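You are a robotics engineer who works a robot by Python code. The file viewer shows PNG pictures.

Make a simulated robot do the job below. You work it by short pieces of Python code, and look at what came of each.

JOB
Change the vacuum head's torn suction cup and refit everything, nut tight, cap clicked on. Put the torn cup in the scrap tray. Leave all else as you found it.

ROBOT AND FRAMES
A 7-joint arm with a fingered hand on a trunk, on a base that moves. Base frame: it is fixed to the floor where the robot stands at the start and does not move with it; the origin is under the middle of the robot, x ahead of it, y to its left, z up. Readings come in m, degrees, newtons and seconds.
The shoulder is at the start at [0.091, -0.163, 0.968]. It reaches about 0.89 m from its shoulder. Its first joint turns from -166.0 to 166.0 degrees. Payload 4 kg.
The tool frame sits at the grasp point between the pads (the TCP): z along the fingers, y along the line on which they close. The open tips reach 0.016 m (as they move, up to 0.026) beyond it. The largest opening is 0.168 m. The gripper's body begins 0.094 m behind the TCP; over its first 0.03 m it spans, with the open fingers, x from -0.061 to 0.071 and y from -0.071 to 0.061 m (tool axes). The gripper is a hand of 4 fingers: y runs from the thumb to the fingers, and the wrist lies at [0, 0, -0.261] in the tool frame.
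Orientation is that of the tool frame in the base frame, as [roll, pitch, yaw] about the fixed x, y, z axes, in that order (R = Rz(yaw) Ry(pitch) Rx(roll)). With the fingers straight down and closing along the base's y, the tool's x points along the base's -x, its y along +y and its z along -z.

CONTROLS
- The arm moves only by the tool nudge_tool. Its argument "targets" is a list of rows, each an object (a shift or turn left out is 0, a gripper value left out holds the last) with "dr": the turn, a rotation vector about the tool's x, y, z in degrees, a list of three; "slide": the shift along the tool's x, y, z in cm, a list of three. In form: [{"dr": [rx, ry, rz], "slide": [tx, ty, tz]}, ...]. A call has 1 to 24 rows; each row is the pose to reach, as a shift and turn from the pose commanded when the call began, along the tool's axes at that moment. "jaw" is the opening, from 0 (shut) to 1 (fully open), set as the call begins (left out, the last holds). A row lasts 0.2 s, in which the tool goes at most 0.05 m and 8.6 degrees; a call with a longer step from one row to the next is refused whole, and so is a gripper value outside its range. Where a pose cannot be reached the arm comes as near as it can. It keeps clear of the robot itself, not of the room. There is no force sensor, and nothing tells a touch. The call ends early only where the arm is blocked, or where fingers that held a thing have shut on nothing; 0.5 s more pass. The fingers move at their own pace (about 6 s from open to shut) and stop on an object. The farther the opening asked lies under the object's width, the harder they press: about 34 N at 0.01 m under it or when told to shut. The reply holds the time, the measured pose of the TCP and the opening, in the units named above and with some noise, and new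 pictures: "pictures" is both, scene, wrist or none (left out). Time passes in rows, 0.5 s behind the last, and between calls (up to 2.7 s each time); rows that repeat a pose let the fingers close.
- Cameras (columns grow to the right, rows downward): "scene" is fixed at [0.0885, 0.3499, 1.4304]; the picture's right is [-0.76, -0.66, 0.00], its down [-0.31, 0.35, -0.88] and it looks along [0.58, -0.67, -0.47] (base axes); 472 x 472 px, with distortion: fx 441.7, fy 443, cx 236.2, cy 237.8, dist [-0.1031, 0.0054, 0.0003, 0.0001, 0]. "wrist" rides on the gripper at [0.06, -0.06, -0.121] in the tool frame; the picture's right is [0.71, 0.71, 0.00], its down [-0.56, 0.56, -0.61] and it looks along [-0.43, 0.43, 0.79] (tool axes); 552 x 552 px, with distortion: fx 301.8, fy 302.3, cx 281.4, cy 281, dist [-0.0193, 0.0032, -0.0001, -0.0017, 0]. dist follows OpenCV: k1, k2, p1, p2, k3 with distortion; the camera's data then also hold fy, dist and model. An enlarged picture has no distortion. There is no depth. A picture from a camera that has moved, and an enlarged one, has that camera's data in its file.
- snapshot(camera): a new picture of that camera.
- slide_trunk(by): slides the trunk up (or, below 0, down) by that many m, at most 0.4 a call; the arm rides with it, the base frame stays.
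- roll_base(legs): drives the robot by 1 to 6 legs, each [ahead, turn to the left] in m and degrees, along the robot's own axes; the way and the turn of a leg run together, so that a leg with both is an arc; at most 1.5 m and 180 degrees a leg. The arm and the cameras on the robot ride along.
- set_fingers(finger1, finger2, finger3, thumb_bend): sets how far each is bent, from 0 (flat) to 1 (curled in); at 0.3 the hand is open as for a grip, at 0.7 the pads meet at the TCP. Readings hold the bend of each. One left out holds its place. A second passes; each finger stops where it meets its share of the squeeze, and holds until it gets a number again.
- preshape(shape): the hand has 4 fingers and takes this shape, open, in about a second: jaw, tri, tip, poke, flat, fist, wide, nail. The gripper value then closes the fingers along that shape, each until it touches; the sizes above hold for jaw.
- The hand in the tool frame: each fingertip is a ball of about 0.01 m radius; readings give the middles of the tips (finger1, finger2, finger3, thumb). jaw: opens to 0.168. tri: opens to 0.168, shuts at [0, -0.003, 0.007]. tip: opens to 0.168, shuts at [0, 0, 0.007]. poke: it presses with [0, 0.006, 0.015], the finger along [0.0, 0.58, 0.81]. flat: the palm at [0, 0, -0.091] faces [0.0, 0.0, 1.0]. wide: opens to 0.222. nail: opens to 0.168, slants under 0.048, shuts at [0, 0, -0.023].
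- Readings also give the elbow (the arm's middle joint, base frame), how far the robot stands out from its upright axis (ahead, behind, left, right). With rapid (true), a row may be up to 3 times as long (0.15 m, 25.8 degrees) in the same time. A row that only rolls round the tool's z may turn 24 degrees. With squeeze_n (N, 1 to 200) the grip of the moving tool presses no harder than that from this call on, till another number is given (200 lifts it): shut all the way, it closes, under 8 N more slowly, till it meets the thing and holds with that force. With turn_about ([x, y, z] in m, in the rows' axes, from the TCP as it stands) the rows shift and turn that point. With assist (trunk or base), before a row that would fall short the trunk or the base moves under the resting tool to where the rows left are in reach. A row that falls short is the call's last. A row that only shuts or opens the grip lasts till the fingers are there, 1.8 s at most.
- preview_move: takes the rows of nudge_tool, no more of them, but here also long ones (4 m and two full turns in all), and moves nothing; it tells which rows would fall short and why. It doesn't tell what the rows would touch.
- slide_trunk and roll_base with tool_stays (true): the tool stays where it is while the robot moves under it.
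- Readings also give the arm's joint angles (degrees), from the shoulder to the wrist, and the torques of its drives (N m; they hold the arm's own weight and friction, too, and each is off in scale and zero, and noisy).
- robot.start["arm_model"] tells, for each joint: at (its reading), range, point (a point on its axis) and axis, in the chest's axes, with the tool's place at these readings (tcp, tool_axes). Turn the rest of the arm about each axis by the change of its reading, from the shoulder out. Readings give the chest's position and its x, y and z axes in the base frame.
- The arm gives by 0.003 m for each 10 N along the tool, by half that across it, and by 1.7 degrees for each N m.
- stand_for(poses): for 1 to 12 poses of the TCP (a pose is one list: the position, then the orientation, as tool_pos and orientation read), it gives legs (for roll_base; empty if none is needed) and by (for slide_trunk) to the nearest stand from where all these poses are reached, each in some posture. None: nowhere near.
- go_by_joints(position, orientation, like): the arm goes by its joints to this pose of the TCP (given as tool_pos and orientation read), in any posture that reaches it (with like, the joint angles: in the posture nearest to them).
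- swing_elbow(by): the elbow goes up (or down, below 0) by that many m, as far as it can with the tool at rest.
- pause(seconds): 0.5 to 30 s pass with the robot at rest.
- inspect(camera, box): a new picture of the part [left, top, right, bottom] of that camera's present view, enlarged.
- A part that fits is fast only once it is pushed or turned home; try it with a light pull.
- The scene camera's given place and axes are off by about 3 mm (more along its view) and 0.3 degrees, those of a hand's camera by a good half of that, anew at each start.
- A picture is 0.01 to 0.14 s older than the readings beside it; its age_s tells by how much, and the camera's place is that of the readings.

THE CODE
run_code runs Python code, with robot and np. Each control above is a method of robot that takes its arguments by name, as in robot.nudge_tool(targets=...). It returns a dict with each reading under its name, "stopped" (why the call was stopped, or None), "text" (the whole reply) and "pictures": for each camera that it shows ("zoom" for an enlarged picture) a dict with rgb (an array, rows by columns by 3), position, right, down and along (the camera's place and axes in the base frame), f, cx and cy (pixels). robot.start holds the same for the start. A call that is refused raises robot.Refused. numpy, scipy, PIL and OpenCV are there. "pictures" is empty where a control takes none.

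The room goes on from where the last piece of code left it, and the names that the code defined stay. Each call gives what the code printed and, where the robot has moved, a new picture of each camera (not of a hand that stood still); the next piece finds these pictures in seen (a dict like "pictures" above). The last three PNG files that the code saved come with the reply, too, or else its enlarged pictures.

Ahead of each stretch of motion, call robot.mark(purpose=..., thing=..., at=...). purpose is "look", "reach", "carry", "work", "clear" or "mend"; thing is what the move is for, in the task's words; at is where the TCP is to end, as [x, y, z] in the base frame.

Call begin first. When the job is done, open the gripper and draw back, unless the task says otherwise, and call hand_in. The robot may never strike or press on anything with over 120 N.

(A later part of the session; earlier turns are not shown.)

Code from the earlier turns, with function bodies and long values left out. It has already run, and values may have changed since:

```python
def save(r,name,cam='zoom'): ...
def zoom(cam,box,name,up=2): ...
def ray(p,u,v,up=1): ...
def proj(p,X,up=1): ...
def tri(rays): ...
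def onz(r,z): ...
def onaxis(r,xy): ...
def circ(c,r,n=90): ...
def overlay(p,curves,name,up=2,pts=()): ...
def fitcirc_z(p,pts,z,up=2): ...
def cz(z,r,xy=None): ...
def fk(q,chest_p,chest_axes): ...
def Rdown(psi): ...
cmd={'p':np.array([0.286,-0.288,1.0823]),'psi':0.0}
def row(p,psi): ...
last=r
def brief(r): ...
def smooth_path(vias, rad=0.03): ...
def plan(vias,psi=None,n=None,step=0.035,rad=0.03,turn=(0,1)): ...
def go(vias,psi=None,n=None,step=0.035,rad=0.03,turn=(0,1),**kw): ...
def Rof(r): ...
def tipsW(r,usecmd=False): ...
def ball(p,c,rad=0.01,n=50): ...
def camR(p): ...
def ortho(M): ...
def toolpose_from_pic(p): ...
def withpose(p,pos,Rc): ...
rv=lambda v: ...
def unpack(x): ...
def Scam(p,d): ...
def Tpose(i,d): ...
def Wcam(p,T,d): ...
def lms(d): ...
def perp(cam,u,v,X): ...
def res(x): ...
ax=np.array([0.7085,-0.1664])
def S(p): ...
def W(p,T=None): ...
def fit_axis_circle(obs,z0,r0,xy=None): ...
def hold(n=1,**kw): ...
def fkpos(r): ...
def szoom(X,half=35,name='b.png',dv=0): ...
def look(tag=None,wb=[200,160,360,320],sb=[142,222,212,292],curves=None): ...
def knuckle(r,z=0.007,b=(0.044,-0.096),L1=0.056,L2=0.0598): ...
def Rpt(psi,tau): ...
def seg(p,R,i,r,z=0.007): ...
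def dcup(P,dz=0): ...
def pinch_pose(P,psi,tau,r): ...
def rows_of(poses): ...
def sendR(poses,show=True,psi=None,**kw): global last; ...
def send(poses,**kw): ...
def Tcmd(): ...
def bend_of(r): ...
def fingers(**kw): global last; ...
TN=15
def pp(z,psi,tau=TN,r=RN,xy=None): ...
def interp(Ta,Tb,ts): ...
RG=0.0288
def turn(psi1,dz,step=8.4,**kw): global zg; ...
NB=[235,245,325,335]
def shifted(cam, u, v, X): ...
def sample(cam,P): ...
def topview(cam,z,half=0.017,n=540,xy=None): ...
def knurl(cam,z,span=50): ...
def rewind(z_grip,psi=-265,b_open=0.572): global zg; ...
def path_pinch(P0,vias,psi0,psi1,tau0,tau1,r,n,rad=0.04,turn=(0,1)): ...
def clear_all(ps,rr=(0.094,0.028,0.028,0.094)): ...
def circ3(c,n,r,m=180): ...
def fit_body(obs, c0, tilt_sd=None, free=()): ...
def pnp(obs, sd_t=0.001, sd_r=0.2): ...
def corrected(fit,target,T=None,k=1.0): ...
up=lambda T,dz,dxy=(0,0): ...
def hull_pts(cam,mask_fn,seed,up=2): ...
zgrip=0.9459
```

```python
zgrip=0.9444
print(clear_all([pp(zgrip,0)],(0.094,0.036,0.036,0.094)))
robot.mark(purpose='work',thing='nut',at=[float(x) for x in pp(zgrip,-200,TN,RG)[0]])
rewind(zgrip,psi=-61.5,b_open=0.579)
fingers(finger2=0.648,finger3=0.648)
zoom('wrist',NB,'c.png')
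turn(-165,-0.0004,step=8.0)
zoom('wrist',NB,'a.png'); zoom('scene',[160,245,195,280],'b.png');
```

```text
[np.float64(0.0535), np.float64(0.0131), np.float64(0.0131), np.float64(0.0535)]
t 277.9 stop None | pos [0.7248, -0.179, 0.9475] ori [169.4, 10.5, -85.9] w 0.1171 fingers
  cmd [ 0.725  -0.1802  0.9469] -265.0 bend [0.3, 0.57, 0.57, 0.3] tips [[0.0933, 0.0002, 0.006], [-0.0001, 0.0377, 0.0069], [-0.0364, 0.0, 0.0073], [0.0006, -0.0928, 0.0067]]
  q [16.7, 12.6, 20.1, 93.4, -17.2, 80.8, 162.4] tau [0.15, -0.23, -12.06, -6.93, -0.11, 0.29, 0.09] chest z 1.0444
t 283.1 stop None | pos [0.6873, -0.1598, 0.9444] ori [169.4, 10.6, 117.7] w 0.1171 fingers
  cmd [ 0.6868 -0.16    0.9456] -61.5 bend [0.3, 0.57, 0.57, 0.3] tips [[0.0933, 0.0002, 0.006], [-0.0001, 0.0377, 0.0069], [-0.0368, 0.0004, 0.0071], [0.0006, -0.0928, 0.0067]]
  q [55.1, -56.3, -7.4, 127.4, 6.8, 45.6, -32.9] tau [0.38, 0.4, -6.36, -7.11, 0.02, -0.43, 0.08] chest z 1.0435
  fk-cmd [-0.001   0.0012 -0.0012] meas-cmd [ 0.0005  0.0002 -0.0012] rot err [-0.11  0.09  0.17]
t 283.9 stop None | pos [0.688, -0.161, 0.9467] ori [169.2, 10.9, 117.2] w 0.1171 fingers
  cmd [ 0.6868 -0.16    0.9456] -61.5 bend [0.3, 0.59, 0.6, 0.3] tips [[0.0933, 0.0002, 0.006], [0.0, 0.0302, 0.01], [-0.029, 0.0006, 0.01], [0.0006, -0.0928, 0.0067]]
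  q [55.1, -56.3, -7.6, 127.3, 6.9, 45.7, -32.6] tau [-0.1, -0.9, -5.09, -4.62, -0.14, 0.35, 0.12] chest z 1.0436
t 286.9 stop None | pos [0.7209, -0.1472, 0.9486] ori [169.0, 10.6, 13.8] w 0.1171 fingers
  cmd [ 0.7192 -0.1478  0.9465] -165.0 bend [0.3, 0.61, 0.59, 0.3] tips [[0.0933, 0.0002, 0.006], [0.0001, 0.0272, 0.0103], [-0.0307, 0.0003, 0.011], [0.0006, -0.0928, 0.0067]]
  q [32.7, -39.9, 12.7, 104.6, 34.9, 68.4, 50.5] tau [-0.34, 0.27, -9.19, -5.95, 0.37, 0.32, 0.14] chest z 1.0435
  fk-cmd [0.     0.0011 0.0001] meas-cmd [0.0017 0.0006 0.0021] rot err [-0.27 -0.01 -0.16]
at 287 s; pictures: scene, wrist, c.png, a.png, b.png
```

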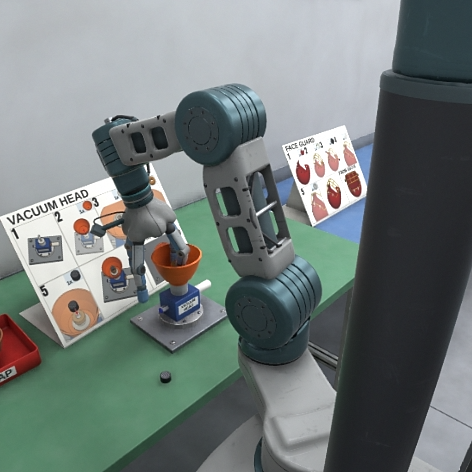

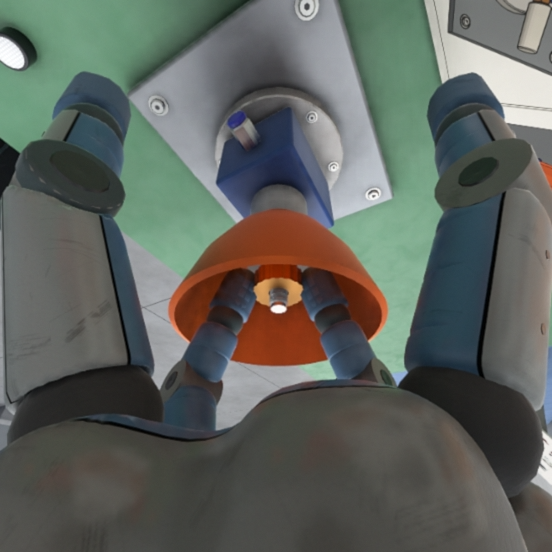

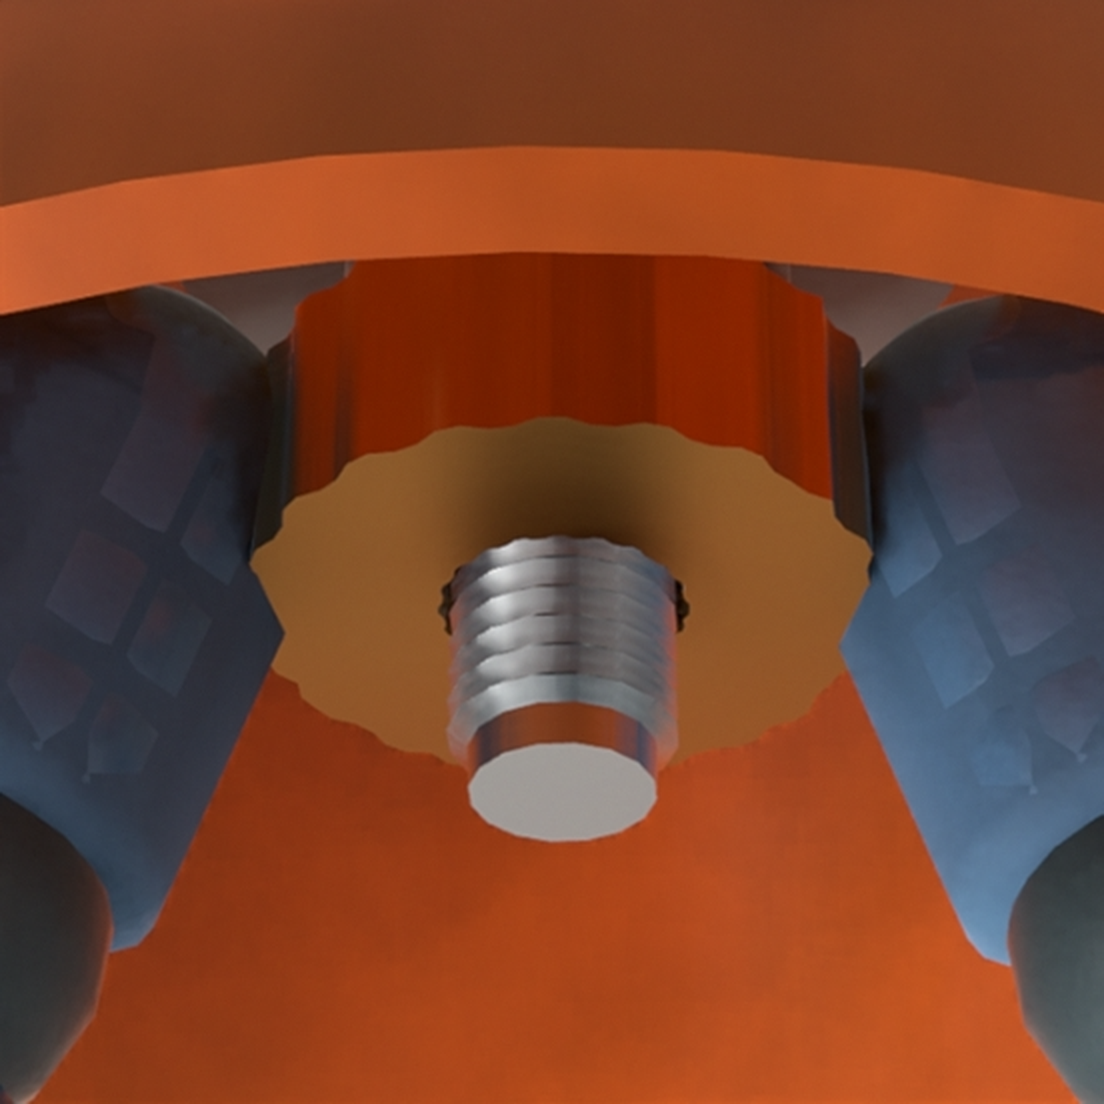

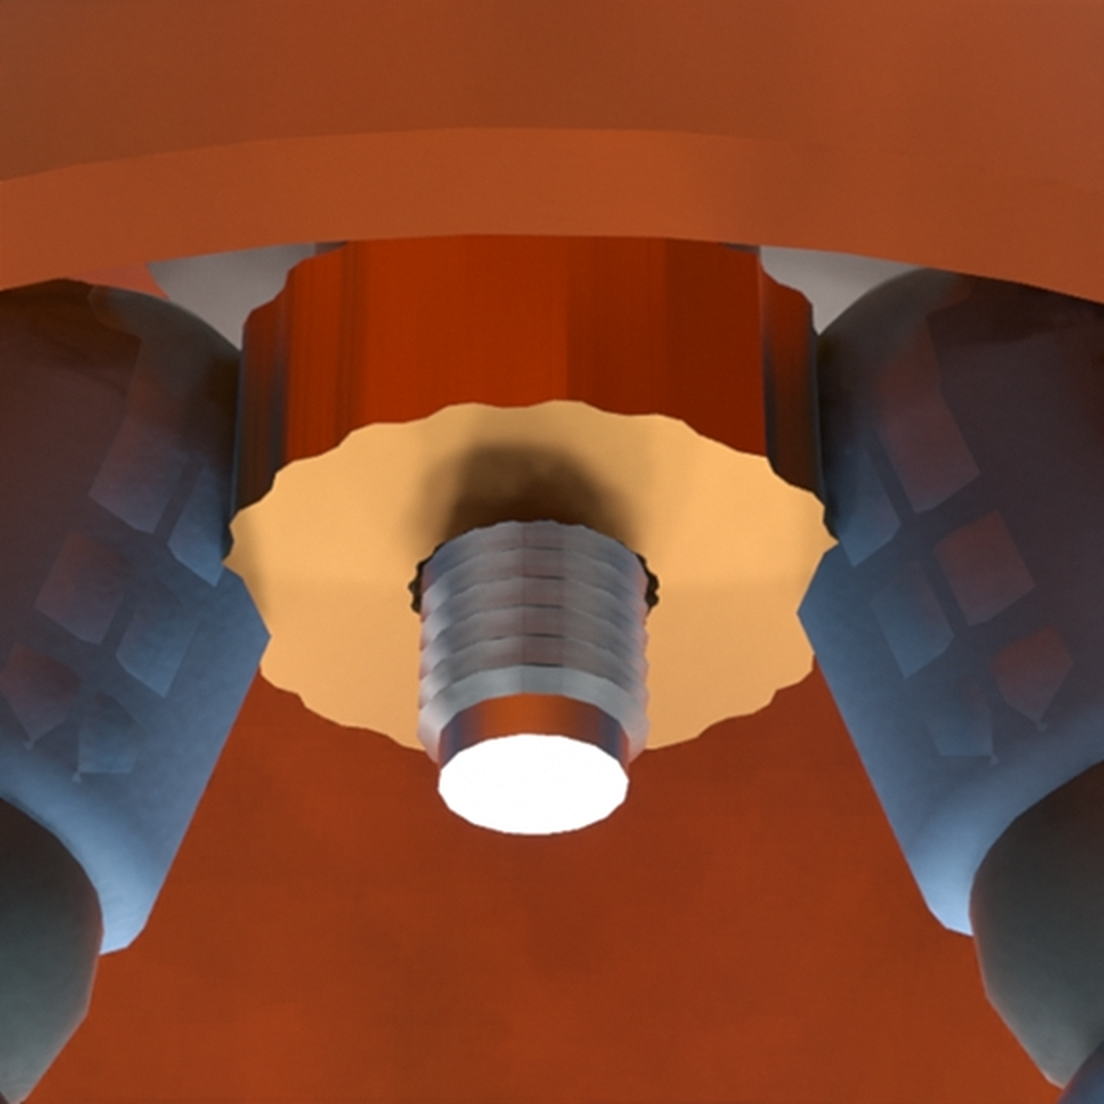

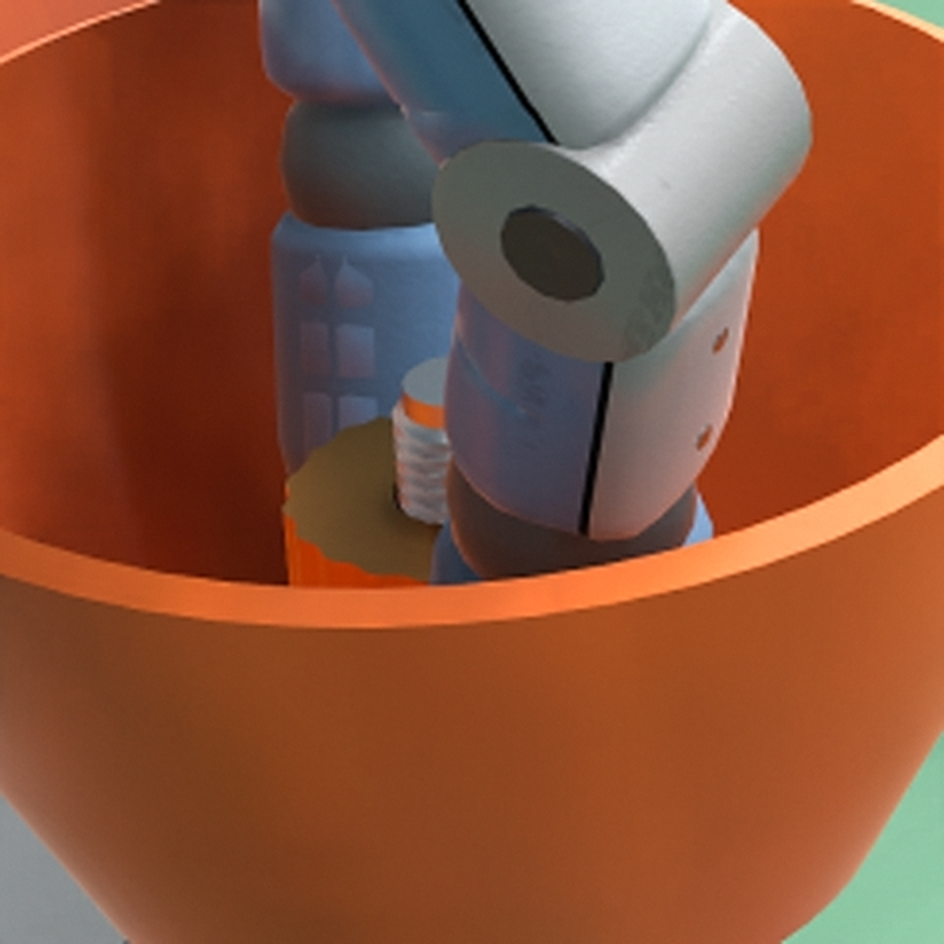

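```python
from scipy.ndimage import map_coordinates, gaussian_filter
def knurl(name='a.png',ztop=0.9487):
    w=zoom('wrist',NB,name); Ww=W(w,Tcmd()); im=np.asarray(w['rgb']).astype(float)
    g=gaussian_filter(im[...,1]/(im[...,0]+1),0.7)
    cp=np.array(Ww['position']); a0=np.arctan2(cp[1]-ax[1],cp[0]-ax[0])
    th=a0+np.radians(np.arange(-48,48.1,0.5)); rr=np.linspace(0.0105,0.0175,141); R_=[]
    for t in th:
        X=np.c_[ax[0]+rr*np.cos(t),ax[1]+rr*np.sin(t),np.full(len(rr),ztop)]
        uv=proj(Ww,X); v=map_coordinates(g,[uv[:,1],uv[:,0]],order=1)
        R_.append(rr[np.argmin(np.gradient(v))])
    R_=np.array(R_); P=np.c_[R_*np.cos(th),R_*np.sin(th)]
    from scipy.optimize import least_squares
    f=least_squares(lambda c:np.linalg.norm(P-c,axis=1)-0.0136,[0,0],loss='soft_l1',f_scale=0.0003); c=f.x
    Q=P-c; t2=np.arctan2(Q[:,1],Q[:,0]); e=np.clip(np.linalg.norm(Q,axis=1)-0.0136,-0.0006,0.0006)
    u=th-a0
    A=np.c_[np.cos(20*t2),np.sin(20*t2),np.ones(len(u)),u,u*u]; k=np.linalg.lstsq(A,e,rcond=None)[0]
    ph=np.degrees(np.arctan2(k[1],k[0]))/20%18
    print('psi',cmd['psi'],'world phase %.1f'%ph,'hand phase %.1f'%((ph-cmd['psi'])%18),'amp %.2f mm'%(1e3*np.hypot(k[0],k[1])),'c',(c*1e3).round(1),'J7 tau',last['joint torques'][-1])
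    return ph
knurl('c.png')
turn(-190,-0.0001,step=6.3); knurl('a.png');
```

```text
psi -165.0 world phase 17.2 hand phase 2.2 amp 0.26 mm c [-0.3  1.3] J7 tau 0.14
t 288.0 stop None | pos [0.7268, -0.1537, 0.9469] ori [169.0, 10.5, -11.2] w 0.1171 fingers
  cmd [ 0.7261 -0.1541  0.9464] -190.0 bend [0.3, 0.61, 0.59, 0.3] tips [[0.0933, 0.0002, 0.006], [0.0001, 0.0272, 0.0103], [-0.0307, 0.0003, 0.011], [0.0006, -0.0928, 0.0067]]
  q [33.3, -36.3, 18.9, 95.9, 34.7, 75.5, 70.1] tau [-0.81, -0.18, -10.43, -5.26, 0.39, 0.82, 0.19] chest z 1.0437
  fk-cmd [0.0002 0.0012 0.0001] meas-cmd [0.0007 0.0004 0.0005] rot err [-0.27  0.01 -0.16]
psi -190.0 world phase 10.5 hand phase 2.5 amp 0.26 mm c [0.6 1.4] J7 tau 0.19
at 288 s; pictures: scene, wrist, c.png, a.png
```

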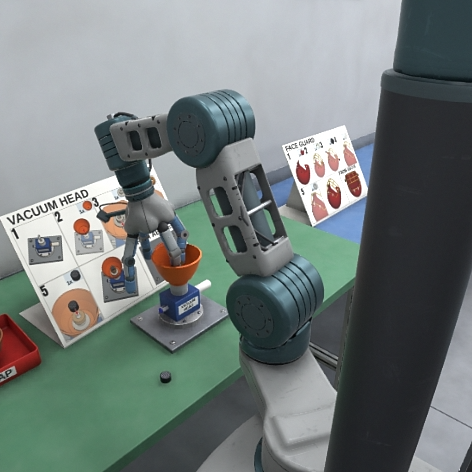

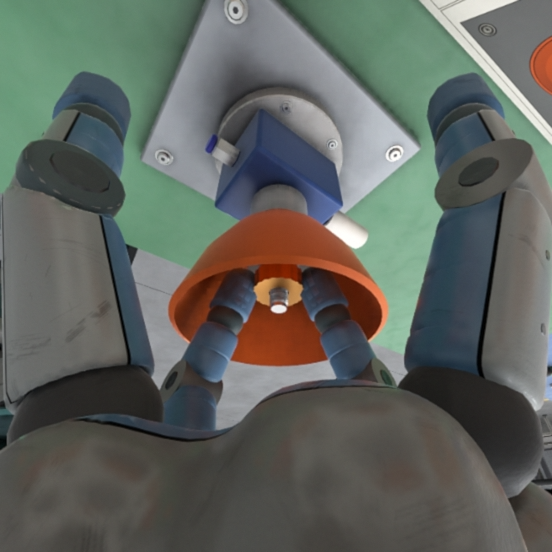

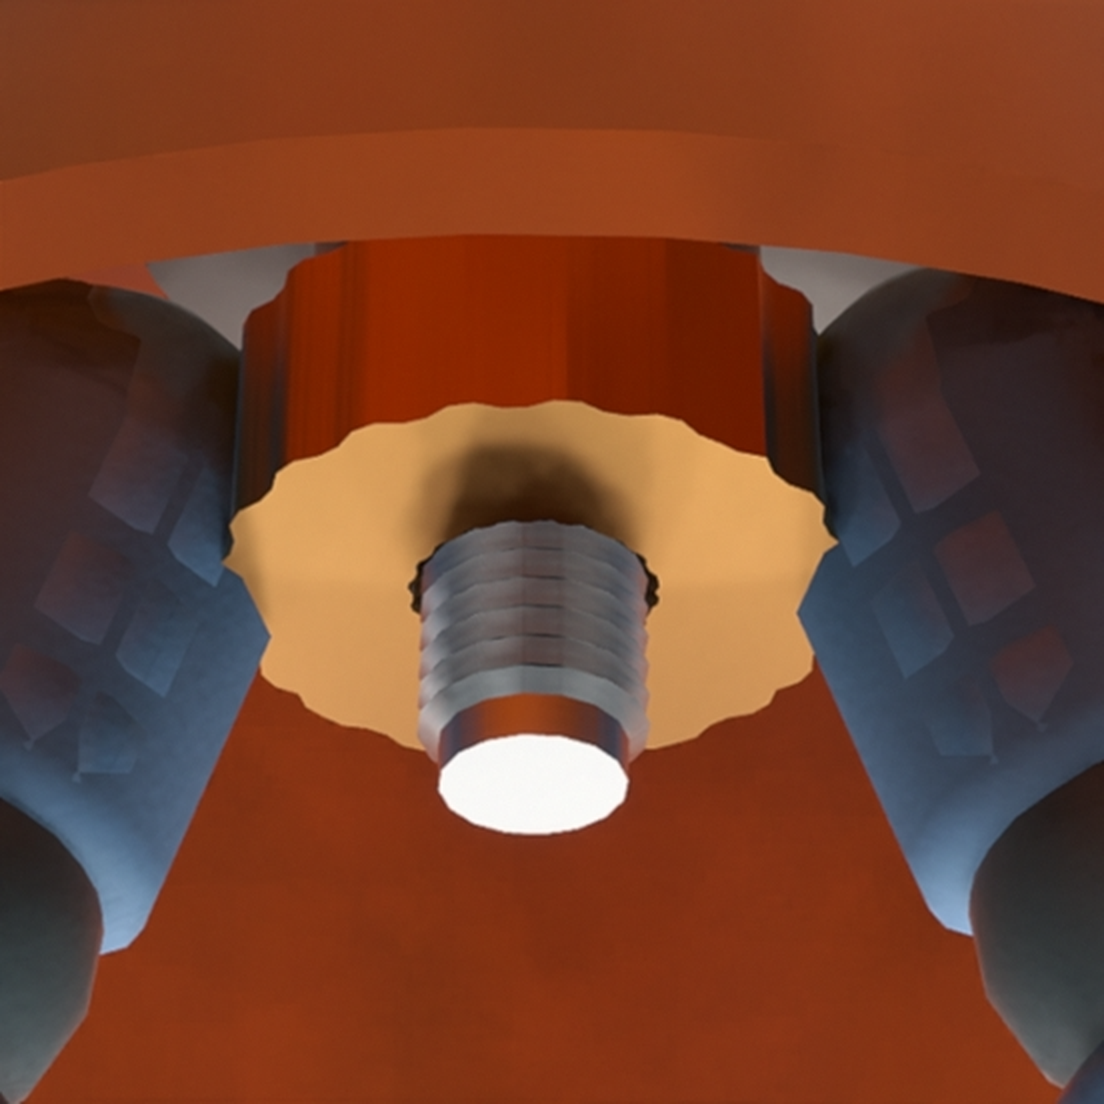

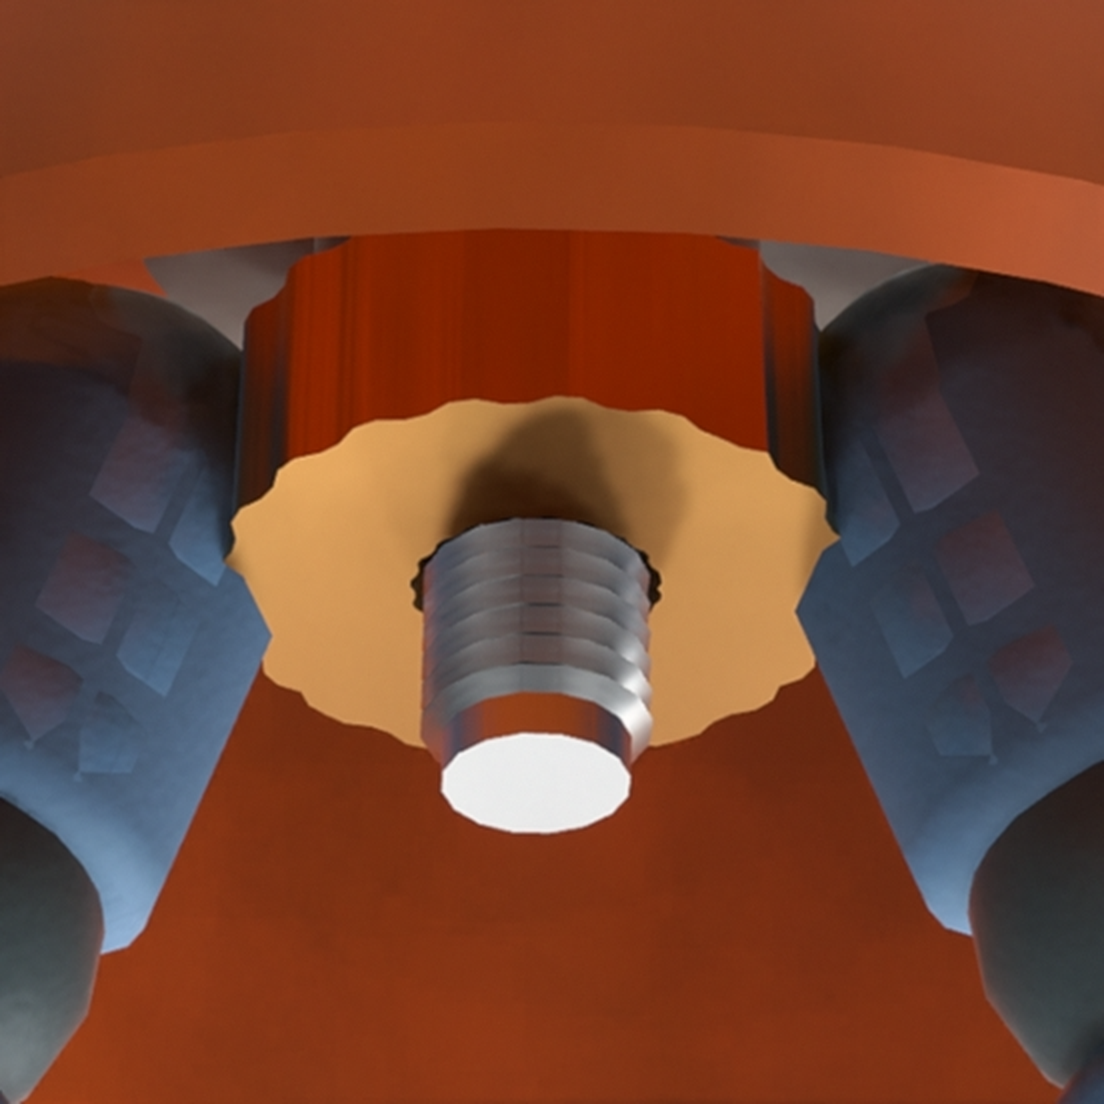

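```python
hp=2.5
for s in (-215,-240,-265):
    turn(s,-0.0001,step=6.3); ph=knurl('a.png'); h2=(ph-s)%18
    if abs((h2-hp+9)%18-9)>2 or last['joint torques'][-1]>0.3: break
    hp=h2
zoom('scene',[160,245,195,280],'b.png');
```

```text
t 289.2 stop None | pos [0.73, -0.1616, 0.9479] ori [169.1, 10.6, -36.2] w 0.1171 fingers
  cmd [ 0.7297 -0.1627  0.9463] -215.0 bend [0.3, 0.61, 0.59, 0.3] tips [[0.0933, 0.0002, 0.006], [0.0001, 0.0272, 0.0103], [-0.0307, 0.0003, 0.011], [0.0006, -0.0928, 0.0067]]
  q [32.0, -27.3, 21.4, 91.8, 24.0, 80.7, 97.2] tau [-0.46, -1.06, -11.18, -5.49, -0.02, 0.47, 0.19] chest z 1.0437
  fk-cmd [-0.0002  0.0007 -0.0005] meas-cmd [0.0003 0.0011 0.0016] rot err [-0.1   0.14 -0.18]
psi -215.0 world phase 4.1 hand phase 3.1 amp 0.27 mm c [0.6 1. ] J7 tau 0.19
t 290.4 stop None | pos [0.7283, -0.1715, 0.9461] ori [169.1, 10.4, -61.0] w 0.1171 fingers
  cmd [ 0.7293 -0.172   0.9462] -240.0 bend [0.3, 0.62, 0.59, 0.3] tips [[0.0933, 0.0002, 0.006], [0.0001, 0.0263, 0.0098], [-0.0307, 0.0003, 0.011], [0.0006, -0.0928, 0.0067]]
  q [25.3, -8.9, 20.4, 92.7, 3.8, 81.9, 129.8] tau [-1.33, -0.57, -11.08, -5.63, -0.09, 0.38, 0.23] chest z 1.0437
  fk-cmd [-0.0008  0.0002 -0.0003] meas-cmd [-0.001   0.0005 -0.0001] rot err [-0.21  0.08  0.02]
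psi -240.0 world phase 3.0 hand phase 9.0 amp 0.26 mm c [1.5 1.3] J7 tau 0.23
at 290 s; pictures: scene, wrist, a.png, b.png
```

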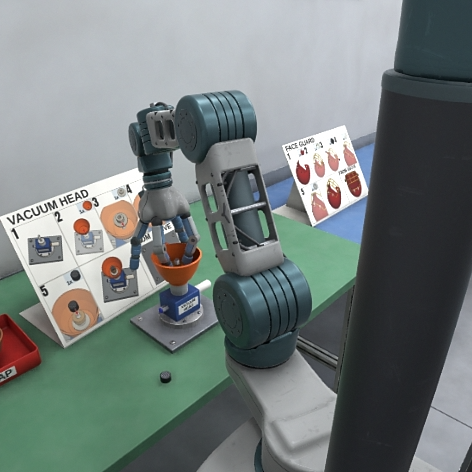

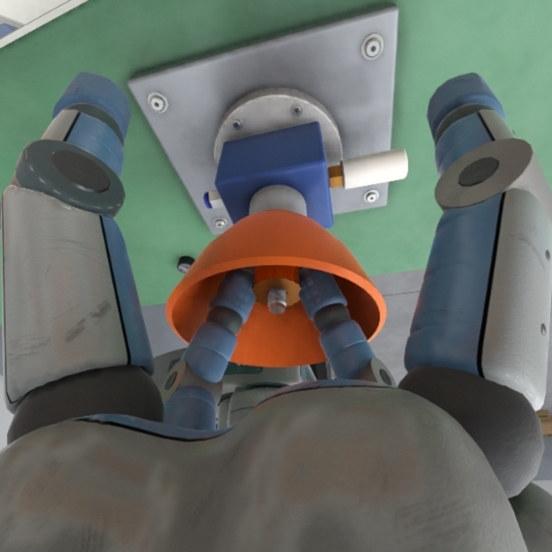

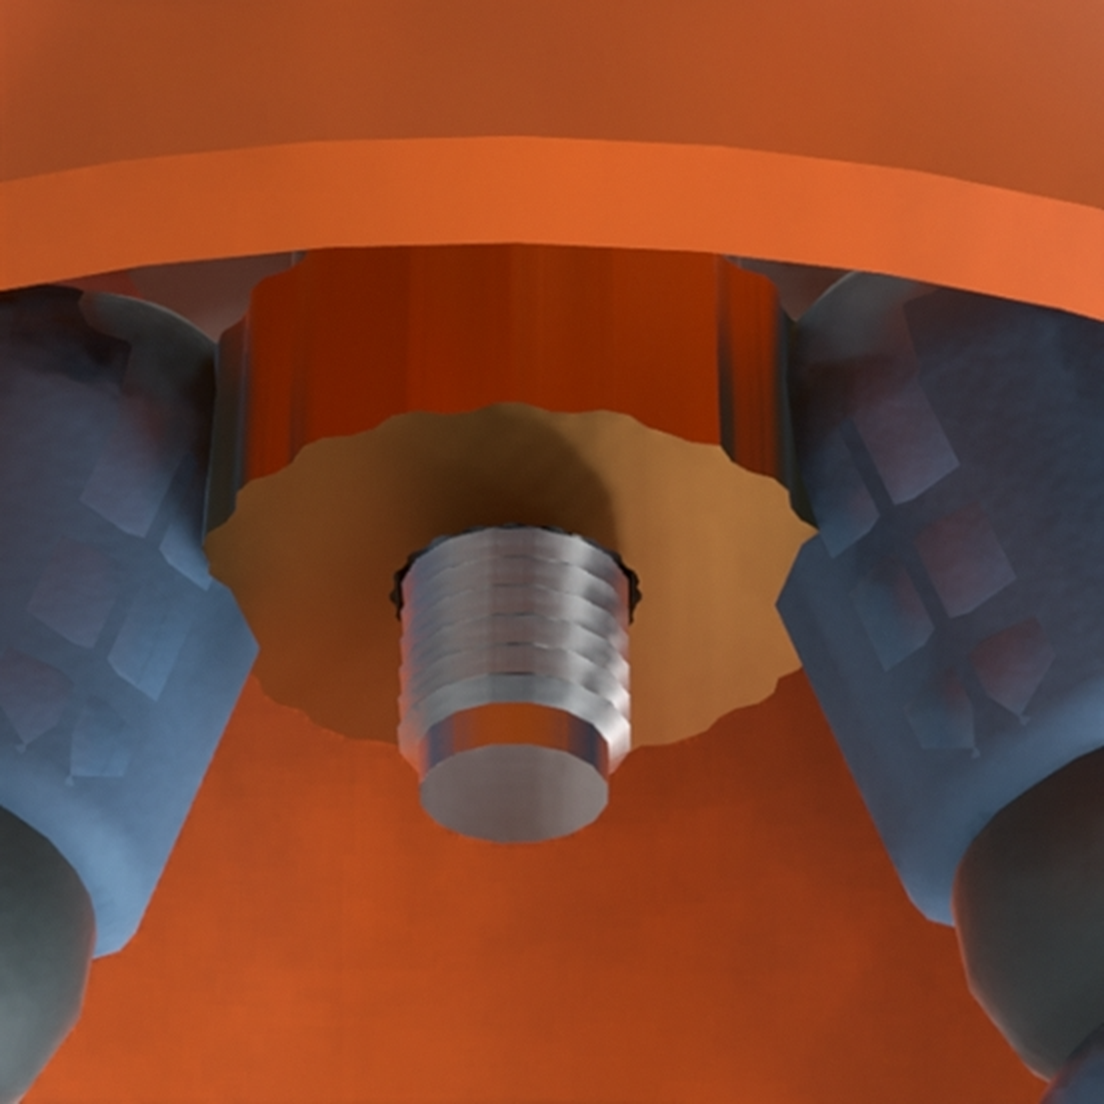

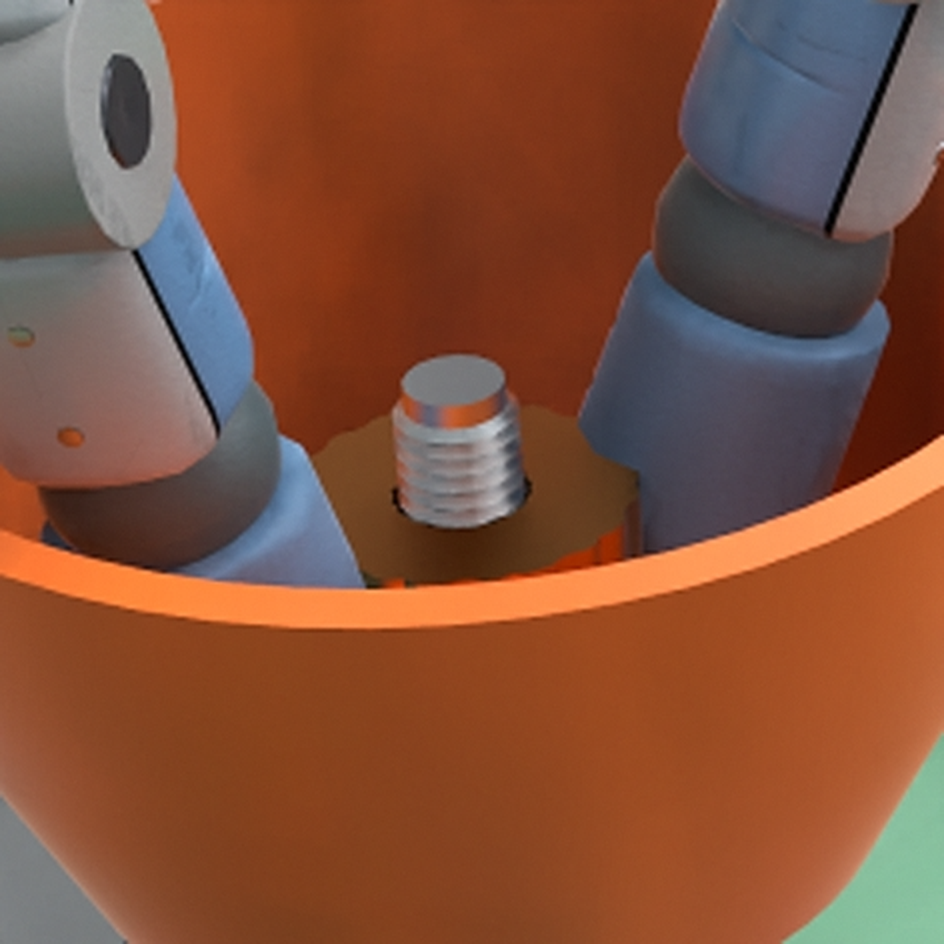

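```python
fingers(finger2=0.665,finger3=0.665); knurl('c.png')
turn(-252,0,step=4.0); knurl('b.png')
turn(-265,0,step=4.4); knurl('a.png');
```

```text
t 291.2 stop None | pos [0.7285, -0.1718, 0.9458] ori [169.0, 10.6, -61.2] w 0.1171 fingers
  cmd [ 0.7293 -0.172   0.9462] -240.0 bend [0.3, 0.62, 0.59, 0.3] tips [[0.0933, 0.0002, 0.006], [-0.0005, 0.0253, 0.0094], [-0.0307, 0.0003, 0.011], [0.0006, -0.0928, 0.0067]]
  q [25.2, -8.7, 20.7, 92.4, 3.9, 82.2, 130.0] tau [-1.64, -1.04, -11.59, -6.59, -0.33, -0.2, 0.22] chest z 1.0437
psi -240.0 world phase 3.1 hand phase 9.1 amp 0.27 mm c [1.2 1.4] J7 tau 0.22
t 292.3 stop None | pos [0.7264, -0.1782, 0.9469] ori [169.0, 10.6, -73.1] w 0.1171 fingers
  cmd [ 0.7276 -0.1762  0.9462] -252.0 bend [0.3, 0.63, 0.59, 0.3] tips [[0.0933, 0.0002, 0.006], [0.0, 0.0231, 0.0093], [-0.0308, 0.0001, 0.0114], [0.0006, -0.0928, 0.0067]]
  q [22.0, 0.7, 20.3, 92.9, -7.3, 81.9, 146.5] tau [-1.23, -1.42, -11.97, -6.58, -0.32, -0.08, 0.23] chest z 1.0439
  fk-cmd [-0.0016 -0.0008  0.    ] meas-cmd [-0.0012 -0.002   0.0007] rot err [-0.03  0.27 -0.06]
psi -252.0 world phase 14.6 hand phase 14.6 amp 0.23 mm c [2.  1.5] J7 tau 0.23
t 293.2 stop None | pos [0.7244, -0.1828, 0.9459] ori [169.1, 10.7, -86.0] w 0.1171 fingers
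  cmd [ 0.725  -0.1802  0.9462] -265.0 bend [0.3, 0.63, 0.59, 0.3] tips [[0.0933, 0.0002, 0.006], [0.0004, 0.0231, 0.0079], [-0.0308, 0.0001, 0.0114], [0.0006, -0.0928, 0.0067]]
  q [17.3, 12.2, 20.3, 93.3, -17.8, 81.0, 162.8] tau [-2.88, -1.92, -11.69, -6.76, -0.55, -0.65, 0.38] chest z 1.0439
  fk-cmd [-0.0023 -0.0006 -0.0006] meas-cmd [-0.0006 -0.0026 -0.0003] rot err [0.14 0.18 0.02]
psi -265.0 world phase 6.6 hand phase 1.6 amp 0.21 mm c [2.3 1.3] J7 tau 0.38
at 293 s; pictures: scene, wrist, c.png, b.png, a.png
```

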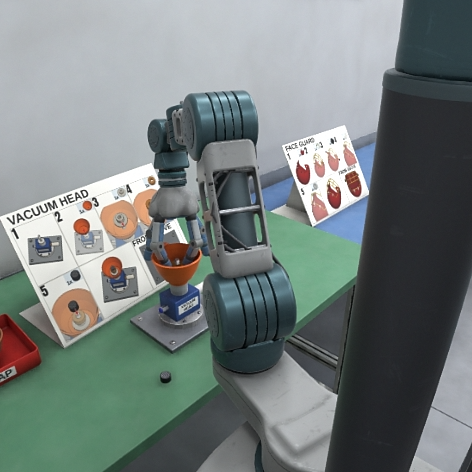

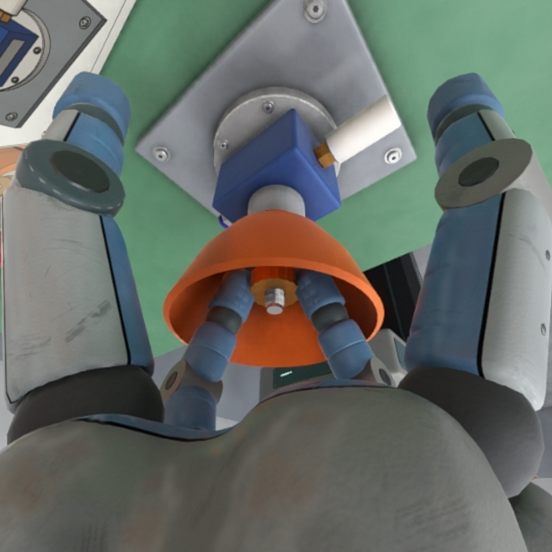

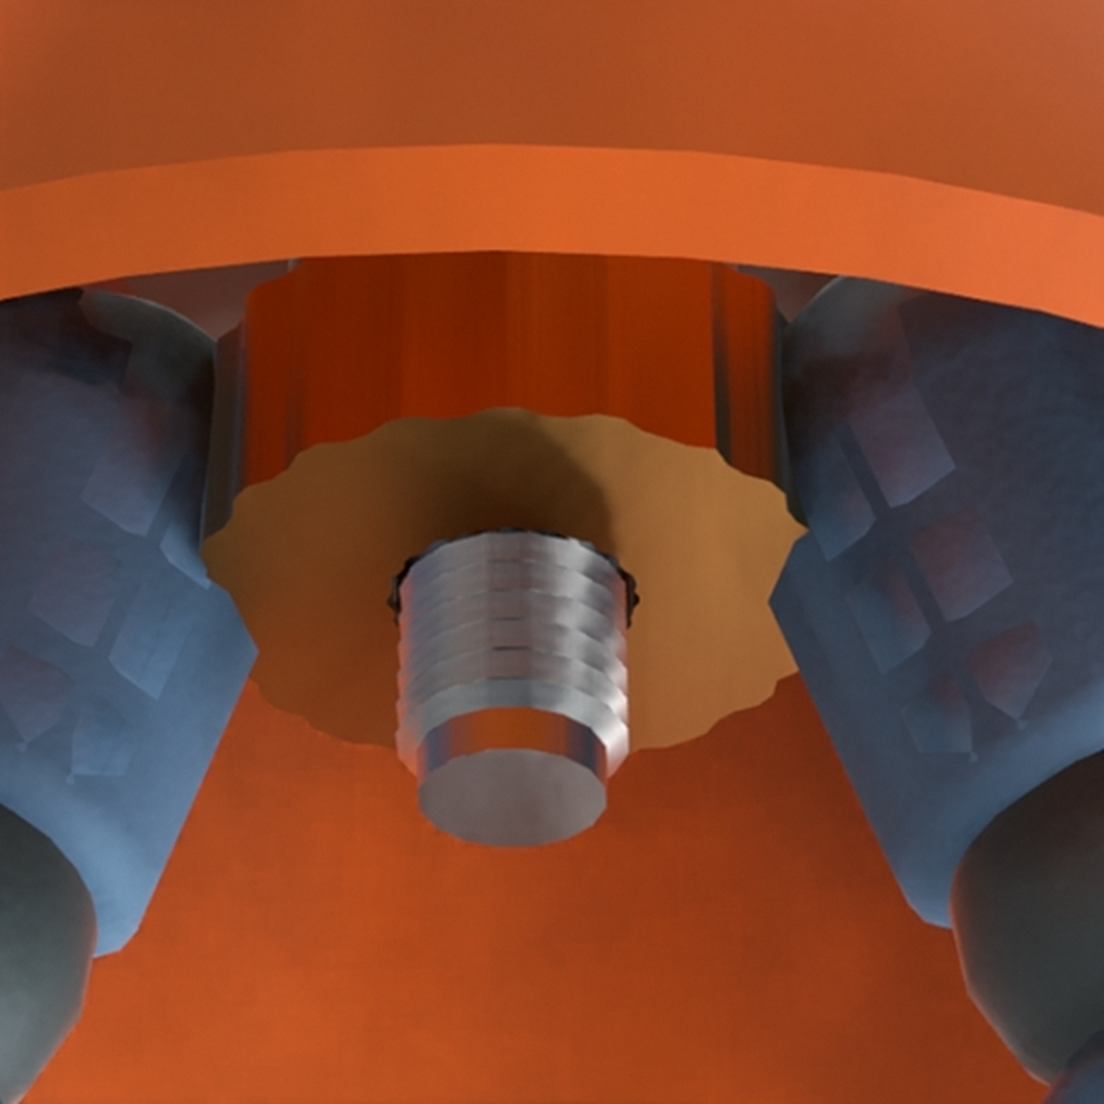

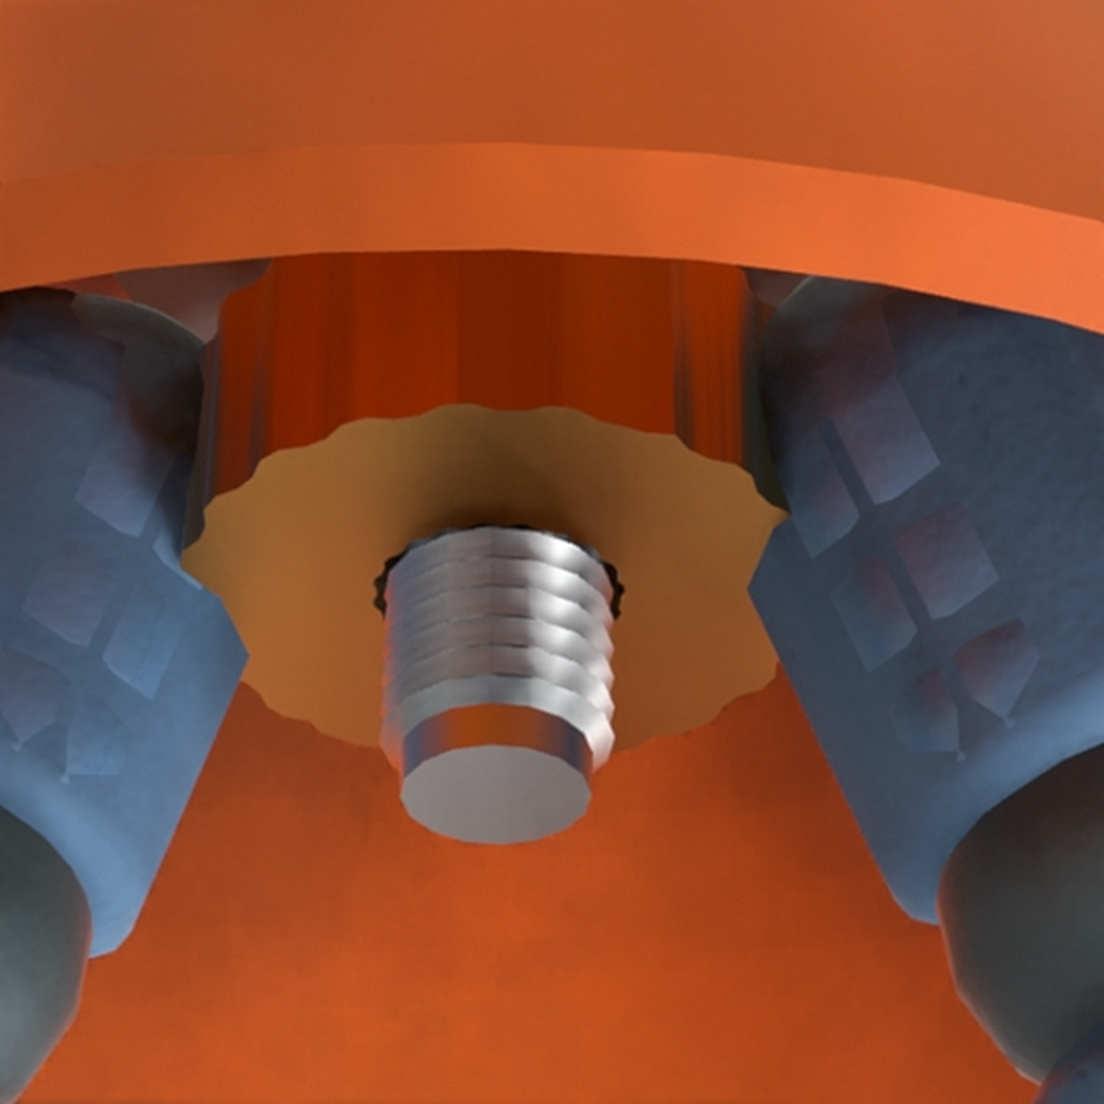

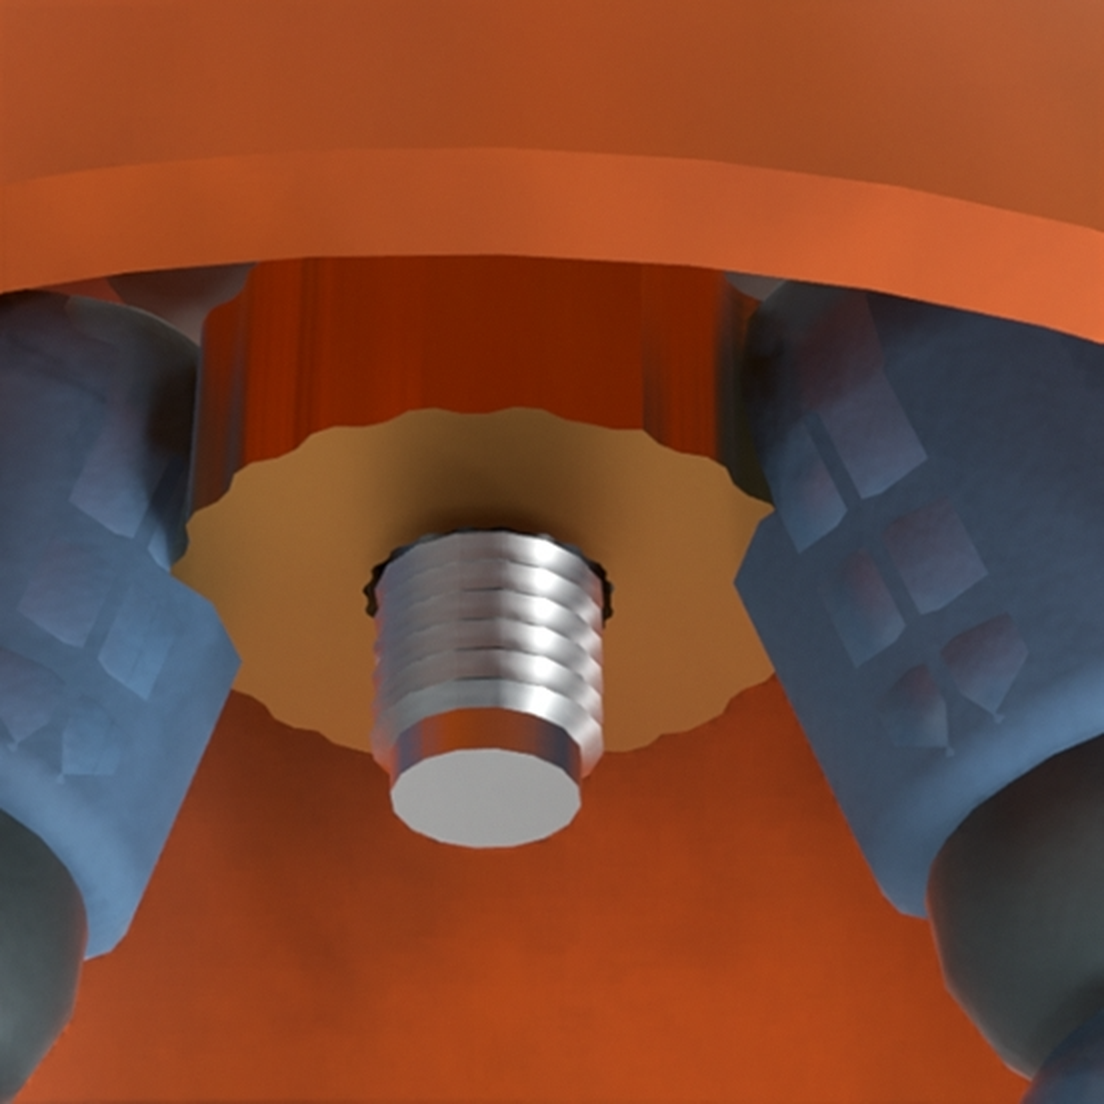

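```python
zgrip=0.9438
robot.mark(purpose='work',thing='nut',at=[float(x) for x in pp(zgrip,-240,TN,RG)[0]])
rewind(zgrip,psi=-180.5,b_open=0.58); knurl('c.png')
fingers(finger2=0.665,finger3=0.665); knurl('c.png')
turn(-200,0,step=5.0); knurl('b.png')
turn(-212,0,step=4.0); knurl('a.png');
```

```text
t 294.4 stop None | pos [0.7255, -0.1811, 0.9456] ori [169.2, 10.6, -86.1] w 0.1171 fingers
  cmd [ 0.725  -0.1802  0.9462] -265.0 bend [0.3, 0.57, 0.57, 0.3] tips [[0.0933, 0.0002, 0.006], [0.0001, 0.0362, 0.0082], [-0.0348, 0.0, 0.008], [0.0006, -0.0928, 0.0067]]
  q [17.1, 12.1, 20.3, 93.4, -17.7, 80.7, 163.0] tau [0.29, 0.06, -12.38, -6.55, -0.24, 0.24, 0.1] chest z 1.0439
t 296.8 stop None | pos [0.7249, -0.1504, 0.9449] ori [169.4, 10.2, -1.4] w 0.1171 fingers
  cmd [ 0.7247 -0.1505  0.945 ] -180.5 bend [0.3, 0.57, 0.57, 0.3] tips [[0.0933, 0.0002, 0.006], [-0.0001, 0.0372, 0.0068], [-0.0371, 0.0005, 0.007], [0.0006, -0.0928, 0.0067]]
  q [32.4, -36.6, 16.3, 100.0, 33.2, 72.1, 63.6] tau [-0.28, -0.16, -11.35, -6.45, 0.47, 0.07, 0.13] chest z 1.0439
  fk-cmd [-0.      0.0017 -0.0009] meas-cmd [ 0.0002  0.0001 -0.0001] rot err [ 0.12 -0.35  0.07]
psi -180.5 world phase 7.5 hand phase 8.0 amp 0.28 mm c [-0.4  0.6] J7 tau 0.13
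t 297.7 stop None | pos [0.7248, -0.1505, 0.9452] ori [169.1, 10.3, -1.6] w 0.1171 fingers
  cmd [ 0.7247 -0.1505  0.945 ] -180.5 bend [0.3, 0.6, 0.6, 0.3] tips [[0.0933, 0.0002, 0.006], [-0.0004, 0.0272, 0.0108], [-0.0295, 0.0006, 0.0111], [0.0006, -0.0928, 0.0067]]
  q [32.3, -36.5, 16.4, 99.8, 33.7, 72.4, 63.3] tau [-1.12, -0.81, -9.92, -6.45, 0.05, 0.01, 0.11] chest z 1.044
psi -180.5 world phase 7.9 hand phase 8.4 amp 0.28 mm c [1.2 1.9] J7 tau 0.11
t 298.9 stop None | pos [0.7284, -0.1589, 0.946] ori [169.3, 10.7, -20.9] w 0.1171 fingers
  cmd [ 0.728  -0.1573  0.9463] -200.0 bend [0.3, 0.61, 0.58, 0.3] tips [[0.0933, 0.0002, 0.006], [0.0003, 0.0265, 0.0097], [-0.0325, 0.0001, 0.0123], [0.0006, -0.0928, 0.0067]]
  q [31.0, -30.3, 19.8, 94.5, 31.4, 77.5, 79.2] tau [-1.88, -1.06, -11.51, -6.01, -0.02, 1.17, 0.3] chest z 1.0439
  fk-cmd [ 0.0004  0.     -0.0005] meas-cmd [ 0.0004 -0.0016 -0.0003] rot err [0.08 0.13 0.09]
psi -200.0 world phase 5.9 hand phase 7.9 amp 0.28 mm c [-0.4  2.1] J7 tau 0.3
t 299.9 stop None | pos [0.7325, -0.1624, 0.9448] ori [169.1, 10.3, -32.6] w 0.1171 fingers
  cmd [ 0.7294 -0.1616  0.9463] -212.0 bend [0.3, 0.62, 0.59, 0.3] tips [[0.0933, 0.0002, 0.006], [-0.0003, 0.0244, 0.0085], [-0.0311, -0.0002, 0.012], [0.0006, -0.0928, 0.0067]]
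  q [32.3, -28.8, 21.1, 92.3, 26.2, 79.8, 92.9] tau [-1.25, -1.15, -12.11, -5.25, -0.01, 1.52, 0.37] chest z 1.0437
  fk-cmd [ 0.0006 -0.0001 -0.0008] meas-cmd [ 0.0031 -0.0008 -0.0015] rot err [-0.27 -0.11  0.42]
psi -212.0 world phase 6.8 hand phase 2.8 amp 0.28 mm c [-1.4  1.5] J7 tau 0.37
at 300 s; pictures: scene, wrist, c.png, b.png, a.png
```

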